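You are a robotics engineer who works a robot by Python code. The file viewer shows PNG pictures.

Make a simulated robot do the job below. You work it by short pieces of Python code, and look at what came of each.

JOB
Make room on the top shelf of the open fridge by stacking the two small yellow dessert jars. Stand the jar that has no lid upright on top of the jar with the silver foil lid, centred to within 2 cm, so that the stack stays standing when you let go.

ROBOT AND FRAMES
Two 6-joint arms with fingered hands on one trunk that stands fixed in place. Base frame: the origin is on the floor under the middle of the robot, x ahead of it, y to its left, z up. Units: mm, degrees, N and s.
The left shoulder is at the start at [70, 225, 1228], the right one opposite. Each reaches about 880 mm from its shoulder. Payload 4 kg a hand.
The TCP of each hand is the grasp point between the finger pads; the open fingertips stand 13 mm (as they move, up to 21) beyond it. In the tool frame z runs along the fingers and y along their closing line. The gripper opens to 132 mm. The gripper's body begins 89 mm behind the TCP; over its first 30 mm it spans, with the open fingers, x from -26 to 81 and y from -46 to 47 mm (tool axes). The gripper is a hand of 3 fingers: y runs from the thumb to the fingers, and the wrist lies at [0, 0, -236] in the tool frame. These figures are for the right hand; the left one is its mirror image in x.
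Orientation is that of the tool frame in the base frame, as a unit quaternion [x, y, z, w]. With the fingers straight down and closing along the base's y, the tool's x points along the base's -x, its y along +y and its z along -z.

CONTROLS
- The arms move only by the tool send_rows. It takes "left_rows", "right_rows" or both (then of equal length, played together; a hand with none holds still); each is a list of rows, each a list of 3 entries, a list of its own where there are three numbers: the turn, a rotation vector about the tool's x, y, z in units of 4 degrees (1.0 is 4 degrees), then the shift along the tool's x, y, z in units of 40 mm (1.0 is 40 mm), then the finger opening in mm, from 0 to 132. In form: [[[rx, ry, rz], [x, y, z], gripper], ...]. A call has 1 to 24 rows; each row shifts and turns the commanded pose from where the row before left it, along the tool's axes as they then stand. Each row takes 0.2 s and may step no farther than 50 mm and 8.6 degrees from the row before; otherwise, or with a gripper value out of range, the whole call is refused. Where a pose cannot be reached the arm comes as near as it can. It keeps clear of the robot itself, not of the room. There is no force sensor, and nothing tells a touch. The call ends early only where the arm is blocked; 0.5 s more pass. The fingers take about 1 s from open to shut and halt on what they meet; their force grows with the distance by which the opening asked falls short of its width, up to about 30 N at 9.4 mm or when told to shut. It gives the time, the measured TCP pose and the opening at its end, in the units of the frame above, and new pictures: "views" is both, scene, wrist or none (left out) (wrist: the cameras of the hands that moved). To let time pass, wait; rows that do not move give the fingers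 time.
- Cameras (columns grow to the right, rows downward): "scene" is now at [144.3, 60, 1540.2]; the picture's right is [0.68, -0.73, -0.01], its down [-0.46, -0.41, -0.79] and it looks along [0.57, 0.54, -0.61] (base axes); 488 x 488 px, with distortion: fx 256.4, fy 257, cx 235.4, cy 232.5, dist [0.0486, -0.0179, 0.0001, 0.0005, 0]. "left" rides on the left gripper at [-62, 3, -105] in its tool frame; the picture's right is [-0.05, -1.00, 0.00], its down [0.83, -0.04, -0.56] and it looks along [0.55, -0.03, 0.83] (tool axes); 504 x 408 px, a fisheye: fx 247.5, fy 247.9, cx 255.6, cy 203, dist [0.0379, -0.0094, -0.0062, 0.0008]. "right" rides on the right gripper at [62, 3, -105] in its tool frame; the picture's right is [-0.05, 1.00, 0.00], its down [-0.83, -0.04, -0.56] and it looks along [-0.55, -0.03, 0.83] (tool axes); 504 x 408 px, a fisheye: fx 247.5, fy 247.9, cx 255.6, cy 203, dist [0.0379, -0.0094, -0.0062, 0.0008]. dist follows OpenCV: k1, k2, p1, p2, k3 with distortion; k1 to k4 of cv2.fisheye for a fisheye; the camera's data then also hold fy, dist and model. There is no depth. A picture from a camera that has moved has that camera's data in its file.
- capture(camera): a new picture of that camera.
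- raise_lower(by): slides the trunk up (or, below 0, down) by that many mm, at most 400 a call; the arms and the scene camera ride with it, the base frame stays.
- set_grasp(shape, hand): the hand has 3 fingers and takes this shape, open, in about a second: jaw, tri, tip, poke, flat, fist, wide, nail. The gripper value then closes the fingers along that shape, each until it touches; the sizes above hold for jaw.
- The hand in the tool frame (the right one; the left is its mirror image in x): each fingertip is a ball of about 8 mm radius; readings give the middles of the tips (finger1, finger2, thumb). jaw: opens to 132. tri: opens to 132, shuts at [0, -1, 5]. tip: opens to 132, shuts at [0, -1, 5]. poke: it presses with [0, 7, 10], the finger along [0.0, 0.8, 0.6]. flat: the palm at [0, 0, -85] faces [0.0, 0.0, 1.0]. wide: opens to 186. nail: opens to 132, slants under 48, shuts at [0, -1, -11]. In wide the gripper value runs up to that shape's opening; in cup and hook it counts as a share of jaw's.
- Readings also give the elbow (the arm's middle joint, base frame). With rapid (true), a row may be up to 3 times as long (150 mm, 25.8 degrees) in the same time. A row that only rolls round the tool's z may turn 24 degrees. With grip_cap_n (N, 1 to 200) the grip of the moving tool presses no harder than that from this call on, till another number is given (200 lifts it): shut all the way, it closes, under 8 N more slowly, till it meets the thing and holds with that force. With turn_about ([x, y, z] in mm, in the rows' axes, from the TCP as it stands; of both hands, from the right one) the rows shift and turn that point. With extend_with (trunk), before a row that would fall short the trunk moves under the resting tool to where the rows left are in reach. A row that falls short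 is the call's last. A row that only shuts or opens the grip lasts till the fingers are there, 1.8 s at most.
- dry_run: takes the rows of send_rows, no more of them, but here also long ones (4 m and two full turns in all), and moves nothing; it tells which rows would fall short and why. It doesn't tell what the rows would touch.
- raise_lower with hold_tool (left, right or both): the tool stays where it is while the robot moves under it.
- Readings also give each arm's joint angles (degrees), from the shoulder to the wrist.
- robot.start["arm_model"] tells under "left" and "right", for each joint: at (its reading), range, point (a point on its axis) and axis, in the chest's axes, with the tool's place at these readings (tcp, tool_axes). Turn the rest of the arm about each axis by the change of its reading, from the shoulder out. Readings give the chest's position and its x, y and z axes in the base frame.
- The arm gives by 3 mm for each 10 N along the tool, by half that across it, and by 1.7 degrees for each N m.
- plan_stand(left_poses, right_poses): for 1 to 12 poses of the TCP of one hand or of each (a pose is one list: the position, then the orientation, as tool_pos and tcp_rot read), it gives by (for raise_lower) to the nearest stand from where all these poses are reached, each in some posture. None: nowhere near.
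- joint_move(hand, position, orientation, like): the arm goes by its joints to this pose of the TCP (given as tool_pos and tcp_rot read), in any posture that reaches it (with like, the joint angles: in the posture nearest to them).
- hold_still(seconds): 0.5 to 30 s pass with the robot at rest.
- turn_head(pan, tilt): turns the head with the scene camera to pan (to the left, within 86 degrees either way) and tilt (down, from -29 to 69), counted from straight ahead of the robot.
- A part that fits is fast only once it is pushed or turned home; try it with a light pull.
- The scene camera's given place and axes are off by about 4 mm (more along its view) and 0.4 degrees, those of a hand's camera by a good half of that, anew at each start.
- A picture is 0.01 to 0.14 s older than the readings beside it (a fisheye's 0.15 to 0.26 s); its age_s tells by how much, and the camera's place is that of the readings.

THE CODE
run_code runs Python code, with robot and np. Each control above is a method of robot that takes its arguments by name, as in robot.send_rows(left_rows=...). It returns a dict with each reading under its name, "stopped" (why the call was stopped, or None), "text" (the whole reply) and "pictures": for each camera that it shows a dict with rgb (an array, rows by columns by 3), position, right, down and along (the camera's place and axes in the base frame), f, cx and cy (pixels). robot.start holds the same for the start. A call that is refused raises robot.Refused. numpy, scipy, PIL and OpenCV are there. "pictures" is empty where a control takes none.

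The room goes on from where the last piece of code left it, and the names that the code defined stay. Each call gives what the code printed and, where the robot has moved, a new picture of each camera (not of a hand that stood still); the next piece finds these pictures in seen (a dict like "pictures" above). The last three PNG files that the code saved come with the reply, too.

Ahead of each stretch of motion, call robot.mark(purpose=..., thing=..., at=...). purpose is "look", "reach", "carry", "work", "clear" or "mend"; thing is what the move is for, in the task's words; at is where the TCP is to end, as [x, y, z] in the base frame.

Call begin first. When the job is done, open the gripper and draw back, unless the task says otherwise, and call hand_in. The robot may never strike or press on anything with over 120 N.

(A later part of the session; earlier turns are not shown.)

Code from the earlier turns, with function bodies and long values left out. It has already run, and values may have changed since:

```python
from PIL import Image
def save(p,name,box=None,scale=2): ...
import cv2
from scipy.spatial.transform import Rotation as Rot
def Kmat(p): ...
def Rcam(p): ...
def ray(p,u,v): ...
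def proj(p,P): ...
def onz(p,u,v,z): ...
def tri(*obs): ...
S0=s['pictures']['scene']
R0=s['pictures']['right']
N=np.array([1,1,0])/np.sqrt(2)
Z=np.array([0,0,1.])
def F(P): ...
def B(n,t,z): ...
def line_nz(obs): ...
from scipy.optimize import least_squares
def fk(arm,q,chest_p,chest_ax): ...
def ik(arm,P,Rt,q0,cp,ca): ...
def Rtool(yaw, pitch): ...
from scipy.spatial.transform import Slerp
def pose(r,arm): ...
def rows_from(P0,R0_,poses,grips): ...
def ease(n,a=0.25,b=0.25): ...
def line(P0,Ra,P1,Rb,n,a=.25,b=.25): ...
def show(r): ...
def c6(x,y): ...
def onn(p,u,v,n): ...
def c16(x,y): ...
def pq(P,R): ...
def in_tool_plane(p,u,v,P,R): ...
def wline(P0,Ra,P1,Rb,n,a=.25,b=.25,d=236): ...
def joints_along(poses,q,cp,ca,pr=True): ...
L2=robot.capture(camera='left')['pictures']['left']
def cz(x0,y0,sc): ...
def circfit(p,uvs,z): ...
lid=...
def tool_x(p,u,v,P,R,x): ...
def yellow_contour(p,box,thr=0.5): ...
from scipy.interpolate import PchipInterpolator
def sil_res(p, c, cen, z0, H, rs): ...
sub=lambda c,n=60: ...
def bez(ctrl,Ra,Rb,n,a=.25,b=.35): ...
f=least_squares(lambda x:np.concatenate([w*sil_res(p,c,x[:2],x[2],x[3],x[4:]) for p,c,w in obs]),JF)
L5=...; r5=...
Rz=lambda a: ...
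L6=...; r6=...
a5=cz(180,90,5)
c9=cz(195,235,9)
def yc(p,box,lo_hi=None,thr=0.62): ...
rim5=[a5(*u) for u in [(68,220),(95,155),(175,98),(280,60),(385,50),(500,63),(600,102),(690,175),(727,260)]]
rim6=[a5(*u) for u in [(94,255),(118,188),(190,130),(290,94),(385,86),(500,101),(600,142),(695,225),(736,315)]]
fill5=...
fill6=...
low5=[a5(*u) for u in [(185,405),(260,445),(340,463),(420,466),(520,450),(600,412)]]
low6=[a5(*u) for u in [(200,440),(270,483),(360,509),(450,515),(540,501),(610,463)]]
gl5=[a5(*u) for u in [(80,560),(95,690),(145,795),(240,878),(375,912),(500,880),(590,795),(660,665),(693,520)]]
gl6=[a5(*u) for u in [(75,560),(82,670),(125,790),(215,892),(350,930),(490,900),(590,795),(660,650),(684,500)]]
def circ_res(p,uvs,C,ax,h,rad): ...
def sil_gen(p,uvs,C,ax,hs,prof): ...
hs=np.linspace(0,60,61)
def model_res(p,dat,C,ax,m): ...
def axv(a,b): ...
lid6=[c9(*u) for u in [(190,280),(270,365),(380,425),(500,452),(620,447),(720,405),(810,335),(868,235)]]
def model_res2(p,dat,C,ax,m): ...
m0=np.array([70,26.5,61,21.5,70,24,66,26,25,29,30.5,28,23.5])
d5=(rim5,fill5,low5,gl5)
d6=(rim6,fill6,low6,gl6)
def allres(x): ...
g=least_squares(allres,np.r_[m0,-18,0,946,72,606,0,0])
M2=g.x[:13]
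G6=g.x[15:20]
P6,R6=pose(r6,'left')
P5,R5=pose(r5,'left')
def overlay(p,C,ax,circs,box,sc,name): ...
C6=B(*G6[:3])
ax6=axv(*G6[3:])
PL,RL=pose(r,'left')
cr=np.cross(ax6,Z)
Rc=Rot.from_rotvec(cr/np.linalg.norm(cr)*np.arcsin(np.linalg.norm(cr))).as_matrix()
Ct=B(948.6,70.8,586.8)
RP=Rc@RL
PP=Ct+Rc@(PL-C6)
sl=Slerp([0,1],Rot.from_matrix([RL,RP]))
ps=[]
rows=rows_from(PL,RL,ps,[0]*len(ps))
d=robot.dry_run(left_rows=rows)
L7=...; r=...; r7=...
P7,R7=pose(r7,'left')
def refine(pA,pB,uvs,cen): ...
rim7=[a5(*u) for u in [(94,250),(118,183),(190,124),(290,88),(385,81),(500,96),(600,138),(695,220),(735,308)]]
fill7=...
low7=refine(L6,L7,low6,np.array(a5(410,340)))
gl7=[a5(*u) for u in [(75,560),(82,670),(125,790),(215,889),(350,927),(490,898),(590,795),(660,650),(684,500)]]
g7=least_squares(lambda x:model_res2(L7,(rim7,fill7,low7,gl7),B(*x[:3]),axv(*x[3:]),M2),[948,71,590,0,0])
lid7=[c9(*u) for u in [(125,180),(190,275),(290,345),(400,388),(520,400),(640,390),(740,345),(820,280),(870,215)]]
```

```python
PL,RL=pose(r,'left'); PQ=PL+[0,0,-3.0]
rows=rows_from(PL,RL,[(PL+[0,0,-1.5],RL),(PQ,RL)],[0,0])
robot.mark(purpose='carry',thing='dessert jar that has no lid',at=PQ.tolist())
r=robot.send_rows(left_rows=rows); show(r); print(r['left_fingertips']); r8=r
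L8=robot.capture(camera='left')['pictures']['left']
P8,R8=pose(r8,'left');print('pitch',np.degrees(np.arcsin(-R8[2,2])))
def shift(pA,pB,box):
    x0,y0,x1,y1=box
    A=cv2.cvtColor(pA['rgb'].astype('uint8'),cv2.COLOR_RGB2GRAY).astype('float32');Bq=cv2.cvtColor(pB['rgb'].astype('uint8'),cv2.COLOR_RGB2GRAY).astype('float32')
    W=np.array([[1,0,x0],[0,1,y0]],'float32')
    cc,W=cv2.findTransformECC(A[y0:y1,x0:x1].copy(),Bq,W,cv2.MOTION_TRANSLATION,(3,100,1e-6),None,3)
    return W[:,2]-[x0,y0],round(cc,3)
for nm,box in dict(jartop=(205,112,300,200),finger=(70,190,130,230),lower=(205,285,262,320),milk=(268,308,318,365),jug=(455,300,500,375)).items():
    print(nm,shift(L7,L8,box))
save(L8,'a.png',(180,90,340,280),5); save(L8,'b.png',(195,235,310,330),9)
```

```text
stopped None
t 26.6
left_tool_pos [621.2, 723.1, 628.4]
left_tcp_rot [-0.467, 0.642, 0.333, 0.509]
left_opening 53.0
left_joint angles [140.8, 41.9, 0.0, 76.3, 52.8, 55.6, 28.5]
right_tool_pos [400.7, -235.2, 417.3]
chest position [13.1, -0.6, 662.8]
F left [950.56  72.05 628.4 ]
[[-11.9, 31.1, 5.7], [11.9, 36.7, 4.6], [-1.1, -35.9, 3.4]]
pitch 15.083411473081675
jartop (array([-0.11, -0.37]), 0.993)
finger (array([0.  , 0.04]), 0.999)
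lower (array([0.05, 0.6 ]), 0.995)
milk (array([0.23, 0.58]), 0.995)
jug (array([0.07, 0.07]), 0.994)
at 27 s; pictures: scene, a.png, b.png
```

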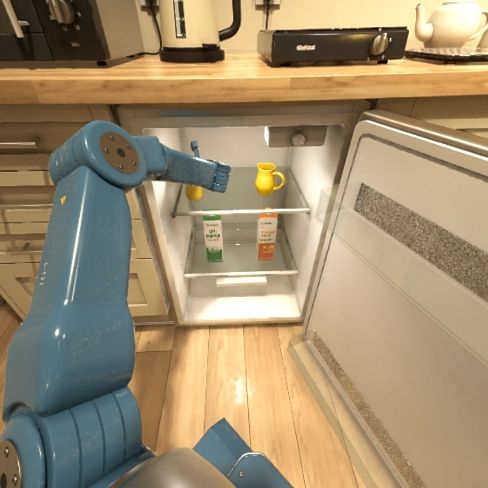

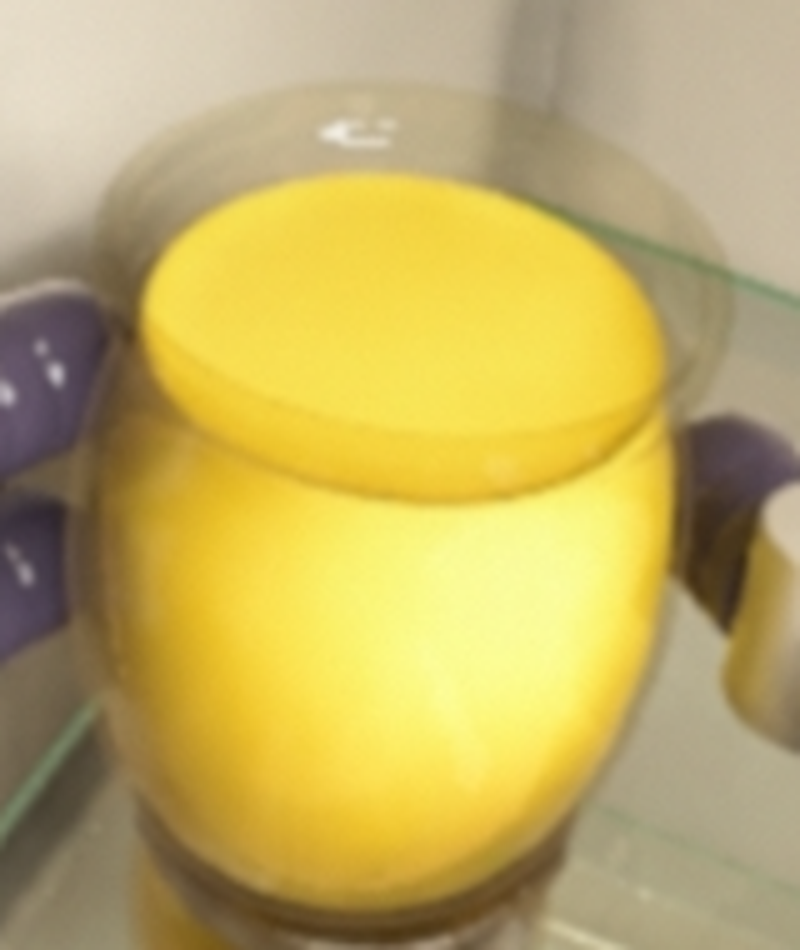

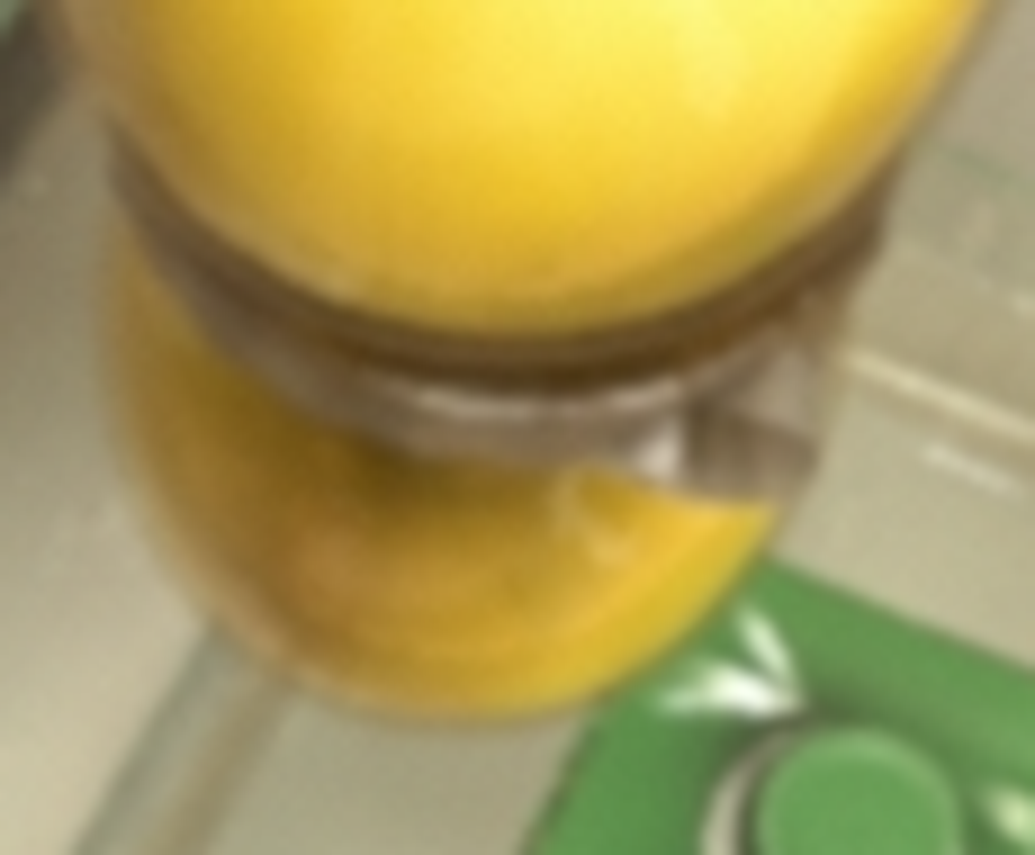

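```python
PL,RL=pose(r,'left')
rows=rows_from(PL,RL,[(PL+[0,0,2.5],RL),(PL+[0,0,4],RL),(PL+[0,0,4.5],RL),(PL+[0,0,4.5],RL),(PL+[0,0,4.5],RL)],[0,54,60,68,77])
robot.mark(purpose='clear',thing='dessert jar that has no lid',at=PL.tolist())
r=robot.send_rows(left_rows=rows); show(r); print(r['left_fingertips']); r9=r
L9=robot.capture(camera='left')['pictures']['left']
save(L9,'a.png',None,2)
```

```text
stopped None
t 28.3
left_tool_pos [620.9, 722.5, 627.3]
left_tcp_rot [-0.467, 0.644, 0.333, 0.506]
left_opening 75.7
left_joint angles [141.0, 41.9, 0.0, 76.4, 53.3, 55.5, 28.0]
right_tool_pos [401.0, -234.9, 417.3]
chest position [13.6, 0.0, 662.7]
F left [949.93  71.84 627.3 ]
[[-12.0, 46.1, 4.9], [12.3, 45.9, 5.2], [0.0, -46.6, 4.3]]
at 28 s; pictures: scene, left, a.png
```

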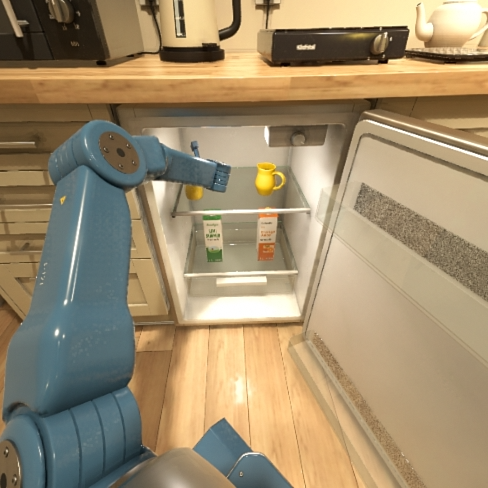

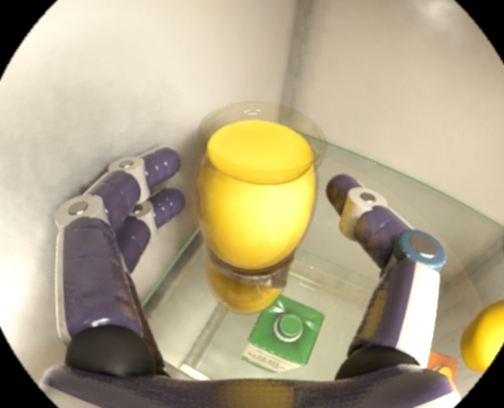

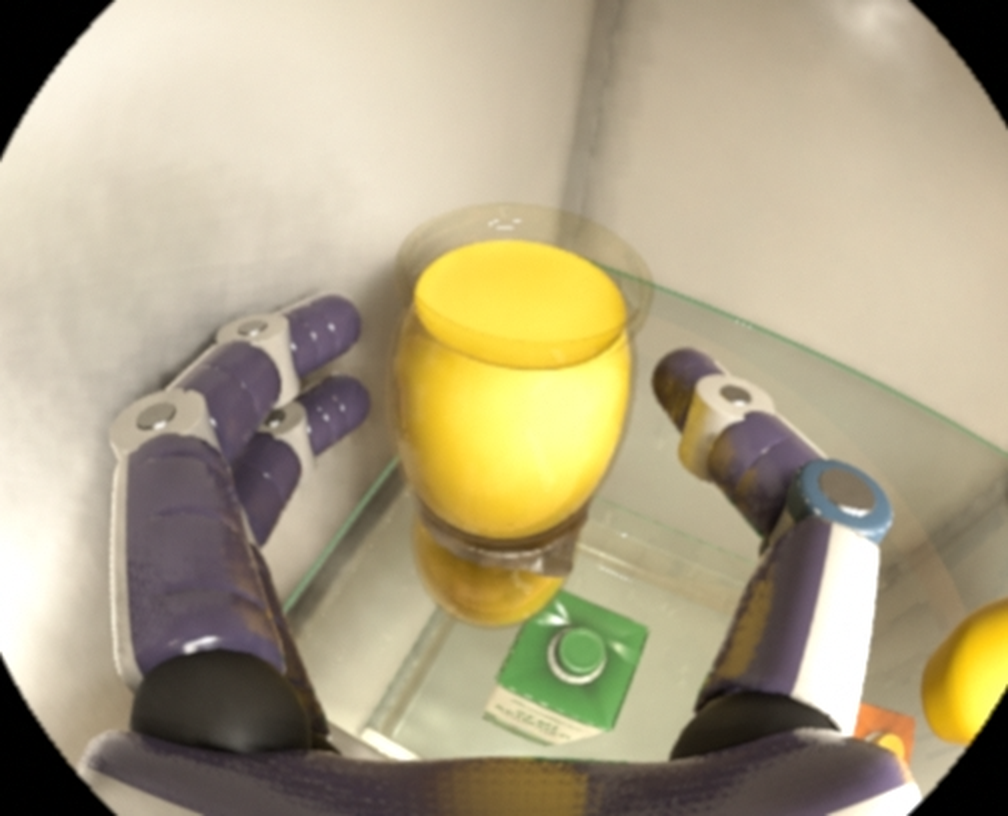

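```python
PL,RL=pose(r,'left')
back=-RL[:,2].copy();back[2]=0.08;back/=np.linalg.norm(back)
PE=PL+back*200; PE[2]=632
RE=Rz(-6)@RL
pp=bez([PL,PL+back*110,PE],RL,RL,10,.35,.3)
ps=[];gs=[]
for P,_ in pp:
    dd=np.linalg.norm(P-PL);u=np.clip((dd-60)/140,0,1); ps.append((P,Rz(-6*u)@RL)); gs.append(77 if u<0.1 else 77+55*u)
gs[-1]=132
print([ (F(P).round(0).tolist(),round(g)) for (P,_),g in zip(ps,gs)])
rows=rows_from(PL,RL,ps,gs)
d=robot.dry_run(left_rows=rows);print(d['text'])
if 'every row is in reach' in d['text']:
    robot.mark(purpose='clear',thing='stack of dessert jars',at=PE.tolist())
    r=robot.send_rows(left_rows=rows); show(r); r10=r
    L10=robot.capture(camera='left')['pictures']['left']
    save(L10,'a.png',None,2)
```

```text
[([945.0, 69.0, 628.0], 77), ([933.0, 64.0, 629.0], 77), ([915.0, 56.0, 630.0], 77), ([888.0, 44.0, 632.0], 77), ([862.0, 32.0, 633.0], 92), ([835.0, 20.0, 633.0], 103), ([809.0, 8.0, 633.0], 114), ([787.0, -2.0, 633.0], 124), ([774.0, -8.0, 632.0], 129), ([768.0, -10.0, 632.0], 132)]
every row is in reach
left fingertips at the last pose, as now bent (base frame): [[514.0, 564.0, 640.0], [512.0, 557.0, 617.0], [596.0, 519.0, 632.0]]
stopped None
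t 31.2
left_tool_pos [551.9, 535.4, 631.9]
left_tcp_rot [-0.434, 0.668, 0.306, 0.521]
left_opening 131.7
left_joint angles [158.3, 31.6, 0.0, 117.3, 53.8, 74.3, 45.4]
right_tool_pos [401.0, -234.9, 417.2]
chest position [13.7, 0.0, 662.7]
F left [768.84 -11.67 631.9 ]
at 31 s; pictures: scene, left, a.png
```

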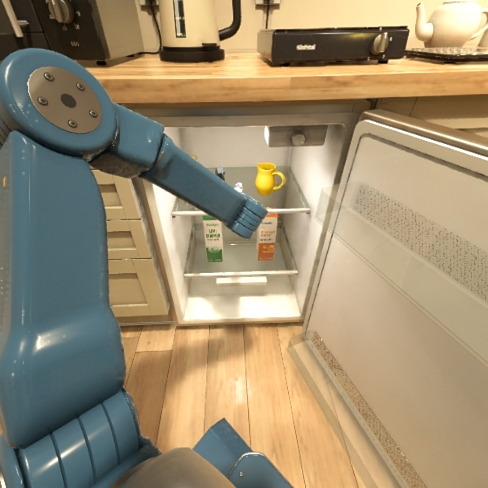

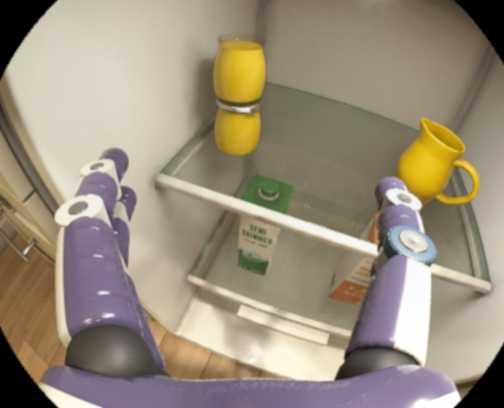

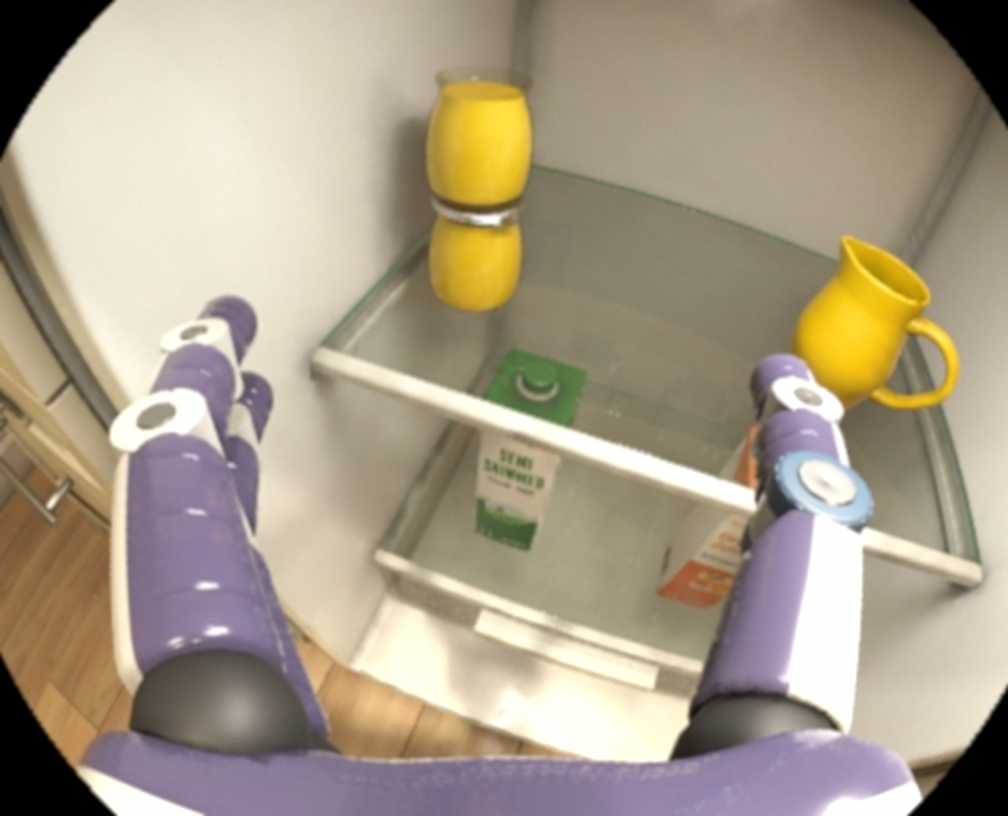

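```python
L11=robot.capture(camera='left')['pictures']['left'];S4=robot.capture(camera='scene')['pictures']['scene']
print('stack drift px',shift(L10,L11,(205,25,275,160)))
c=yc(L11,(205,30,275,162),thr=0.55)
up=c[c[:,1]<96];lo=c[c[:,1]>116]
fu=least_squares(lambda x:sil_res(L11,sub(up),x[:2],591.5,f.x[3],f.x[4:]),[949,71]);fl=least_squares(lambda x:sil_res(L11,sub(lo),x[:2],519.8,f.x[3],f.x[4:]),[949,71])
print('upper',fu.x,np.std(fu.fun),'lower',fl.x,np.std(fl.fun),'offset',np.linalg.norm(fu.x-fl.x))
print('jug spout now',proj(L11,B(984.7,-152,617.8)))
print('door far edge start',F(onz(S0,488,480,850)),'px now',proj(S4,[onz(S0,400,386,850),onz(S0,340,322,850)]))
overlay(L11,None,None,[(B(948.6,70.8,589),Z,0,27,(255,0,0)),(B(948.6,70.8,589),Z,70,25.6,(255,0,0))],(190,20,290,170),6,'a.png')
```

```text
stack drift px (array([0., 0.]), 1.0)
Traceback (most recent call last):
  File "code31", line 6, in <module>
    fu=least_squares(lambda x:sil_res(L11,sub(up),x[:2],591.5,f.x[3],f.x[4:]),[949,71]);fl=least_squares(lambda x:sil_res(L11,sub(lo),x[:2],519.8,f.x[3],f.x[4:]),[949,71])
                                                                                           ~~~~~~~~~~~~~^^^^^^^^^^^^^^^^^^^^^^^^^^^^^^^^^^^^^^^^^^^^^^^^^^^^^^^^^^^^^^^^^^^
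  File "code31", line 6, in <lambda>
    fu=least_squares(lambda x:sil_res(L11,sub(up),x[:2],591.5,f.x[3],f.x[4:]),[949,71]);fl=least_squares(lambda x:sil_res(L11,sub(lo),x[:2],519.8,f.x[3],f.x[4:]),[949,71])
                                                                                                                              ~~~^^^^
  File "code18", line 18, in <lambda>
    sub=lambda c,n=60:c[np.linspace(0,len(c)-1,n).astype(int)]
                      ~^^^^^^^^^^^^^^^^^^^^^^^^^^^^^^^^^^^^^^^
IndexError: index 0 is out of bounds for axis 0 with size 0
at 31 s; pictures: none, as the robot has not moved
```

```python
up=yc(L11,(205,30,275,106),thr=0.55);lo=yc(L11,(205,108,275,162),thr=0.55)
up=up[up[:,1]<96];lo=lo[lo[:,1]>116]
fu=least_squares(lambda x:sil_res(L11,sub(up),x[:2],591.5,f.x[3],f.x[4:]),[949,71]);fl=least_squares(lambda x:sil_res(L11,sub(lo),x[:2],519.8,f.x[3],f.x[4:]),[949,71])
print('upper',fu.x,np.std(fu.fun),'lower',fl.x,np.std(fl.fun),'offset',np.linalg.norm(fu.x-fl.x))
print('jug spout predicted',proj(L11,B(984.7,-152,617.8)))
# door: compare its outer top edge in the start picture with the present one
e0=[onz(S0,*uv,850) for uv in [(326,296),(400,378),(486,472)]]
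im=S4['rgb'].astype('uint8').copy(); im=cv2.resize(im,None,fx=2,fy=2,interpolation=cv2.INTER_CUBIC)
for u in proj(S4,np.array([e0[0]+(e0[2]-e0[0])*k for k in np.linspace(0,1,25)])): cv2.circle(im,(int(2*u[0]),int(2*u[1])),2,(255,0,0),-1)
Image.fromarray(im).save('b.png')
overlay(L11,None,None,[(B(948.6,70.8,589),Z,0,27,(255,0,0)),(B(948.6,70.8,589),Z,70,25.6,(255,0,0))],(190,20,290,170),6,'a.png')
```

```text
upper [955.79  74.76] 0.5840133202660495 lower [944.6   68.89] 0.5352854687254802 offset 12.638641350005274
jug spout predicted [[423.5  118.15]]
at 31 s; pictures: b.png, a.png
```

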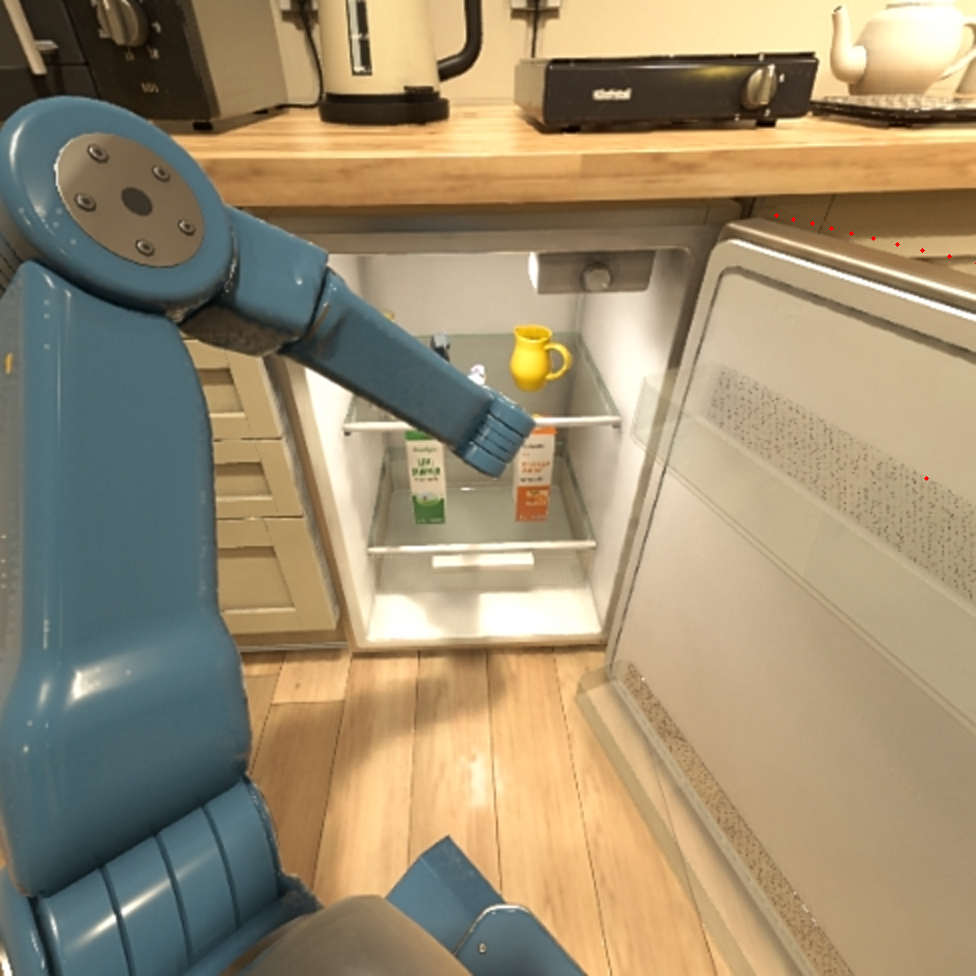

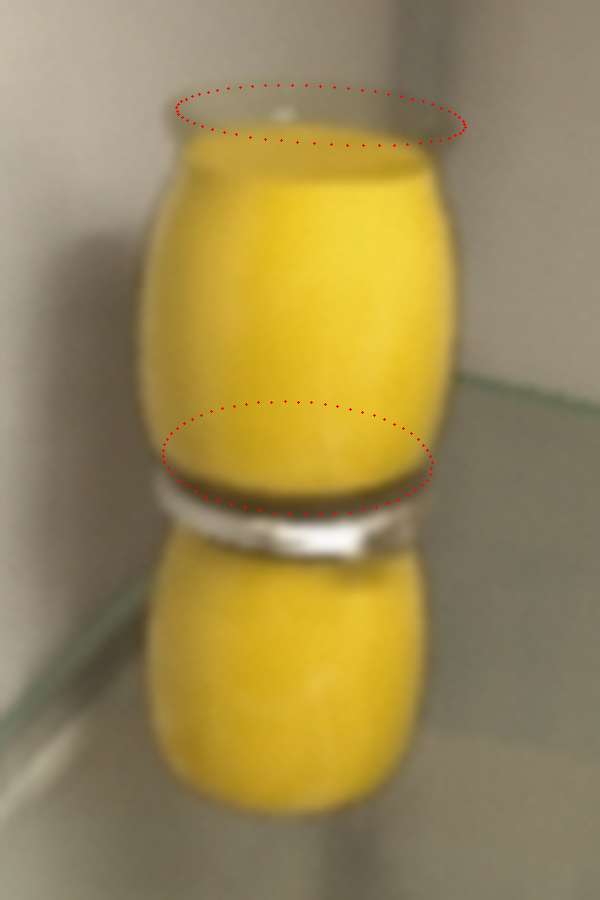

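```python
u9=yc(L9,(190,112,325,272),thr=0.55); u9=u9[u9[:,1]<262]
u11=yc(L11,(205,30,275,106),thr=0.55)
gu=least_squares(lambda x:np.r_[sil_res(L9,sub(u9),x[:2],x[2],f.x[3],f.x[4:]+x[3]),sil_res(L11,sub(u11),x[:2],x[2],f.x[3],f.x[4:]+x[3])],[949,71,591,0],loss='soft_l1',f_scale=.5)
l9=yc(L9,(198,282,290,322),thr=0.55); l9=l9[(l9[:,1]>293)&(l9[:,0]<268)]
gl=least_squares(lambda x:np.r_[sil_res(L9,sub(l9,40),x[:2],x[2],f.x[3],f.x[4:]+x[3]),sil_res(L11,sub(lo),x[:2],x[2],f.x[3],f.x[4:]+x[3])],[949,71,520,0],loss='soft_l1',f_scale=.5)
print('upper',gu.x,np.std(gu.fun),'lower',gl.x,np.std(gl.fun),'offset',np.linalg.norm(gu.x[:2]-gl.x[:2]))
Rn=robot.capture(camera='right')['pictures']['right']
for p,nm,box in ((R0,'a.png',(235,70,295,130)),(Rn,'b.png',(235,110,295,170))):
    save(p,nm,box,8)
print('door corner predicted now',proj(Rn,onz(R0,258,90.5,58)))
```

```text
upper [950.64  71.7  592.66   1.26] 1.393146318456154 lower [948.82  70.23 517.49   1.1 ] 1.0982871661882754 offset 2.3339104926276653
door corner predicted now [[264.99 134.45]]
at 31 s; pictures: a.png, b.png
```

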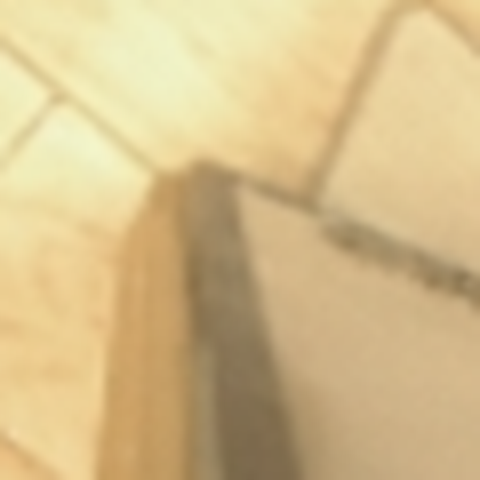

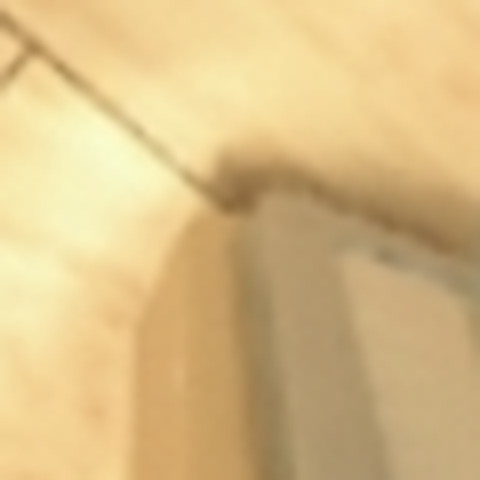

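Request:
hand_in()

```text
Handed in.
```

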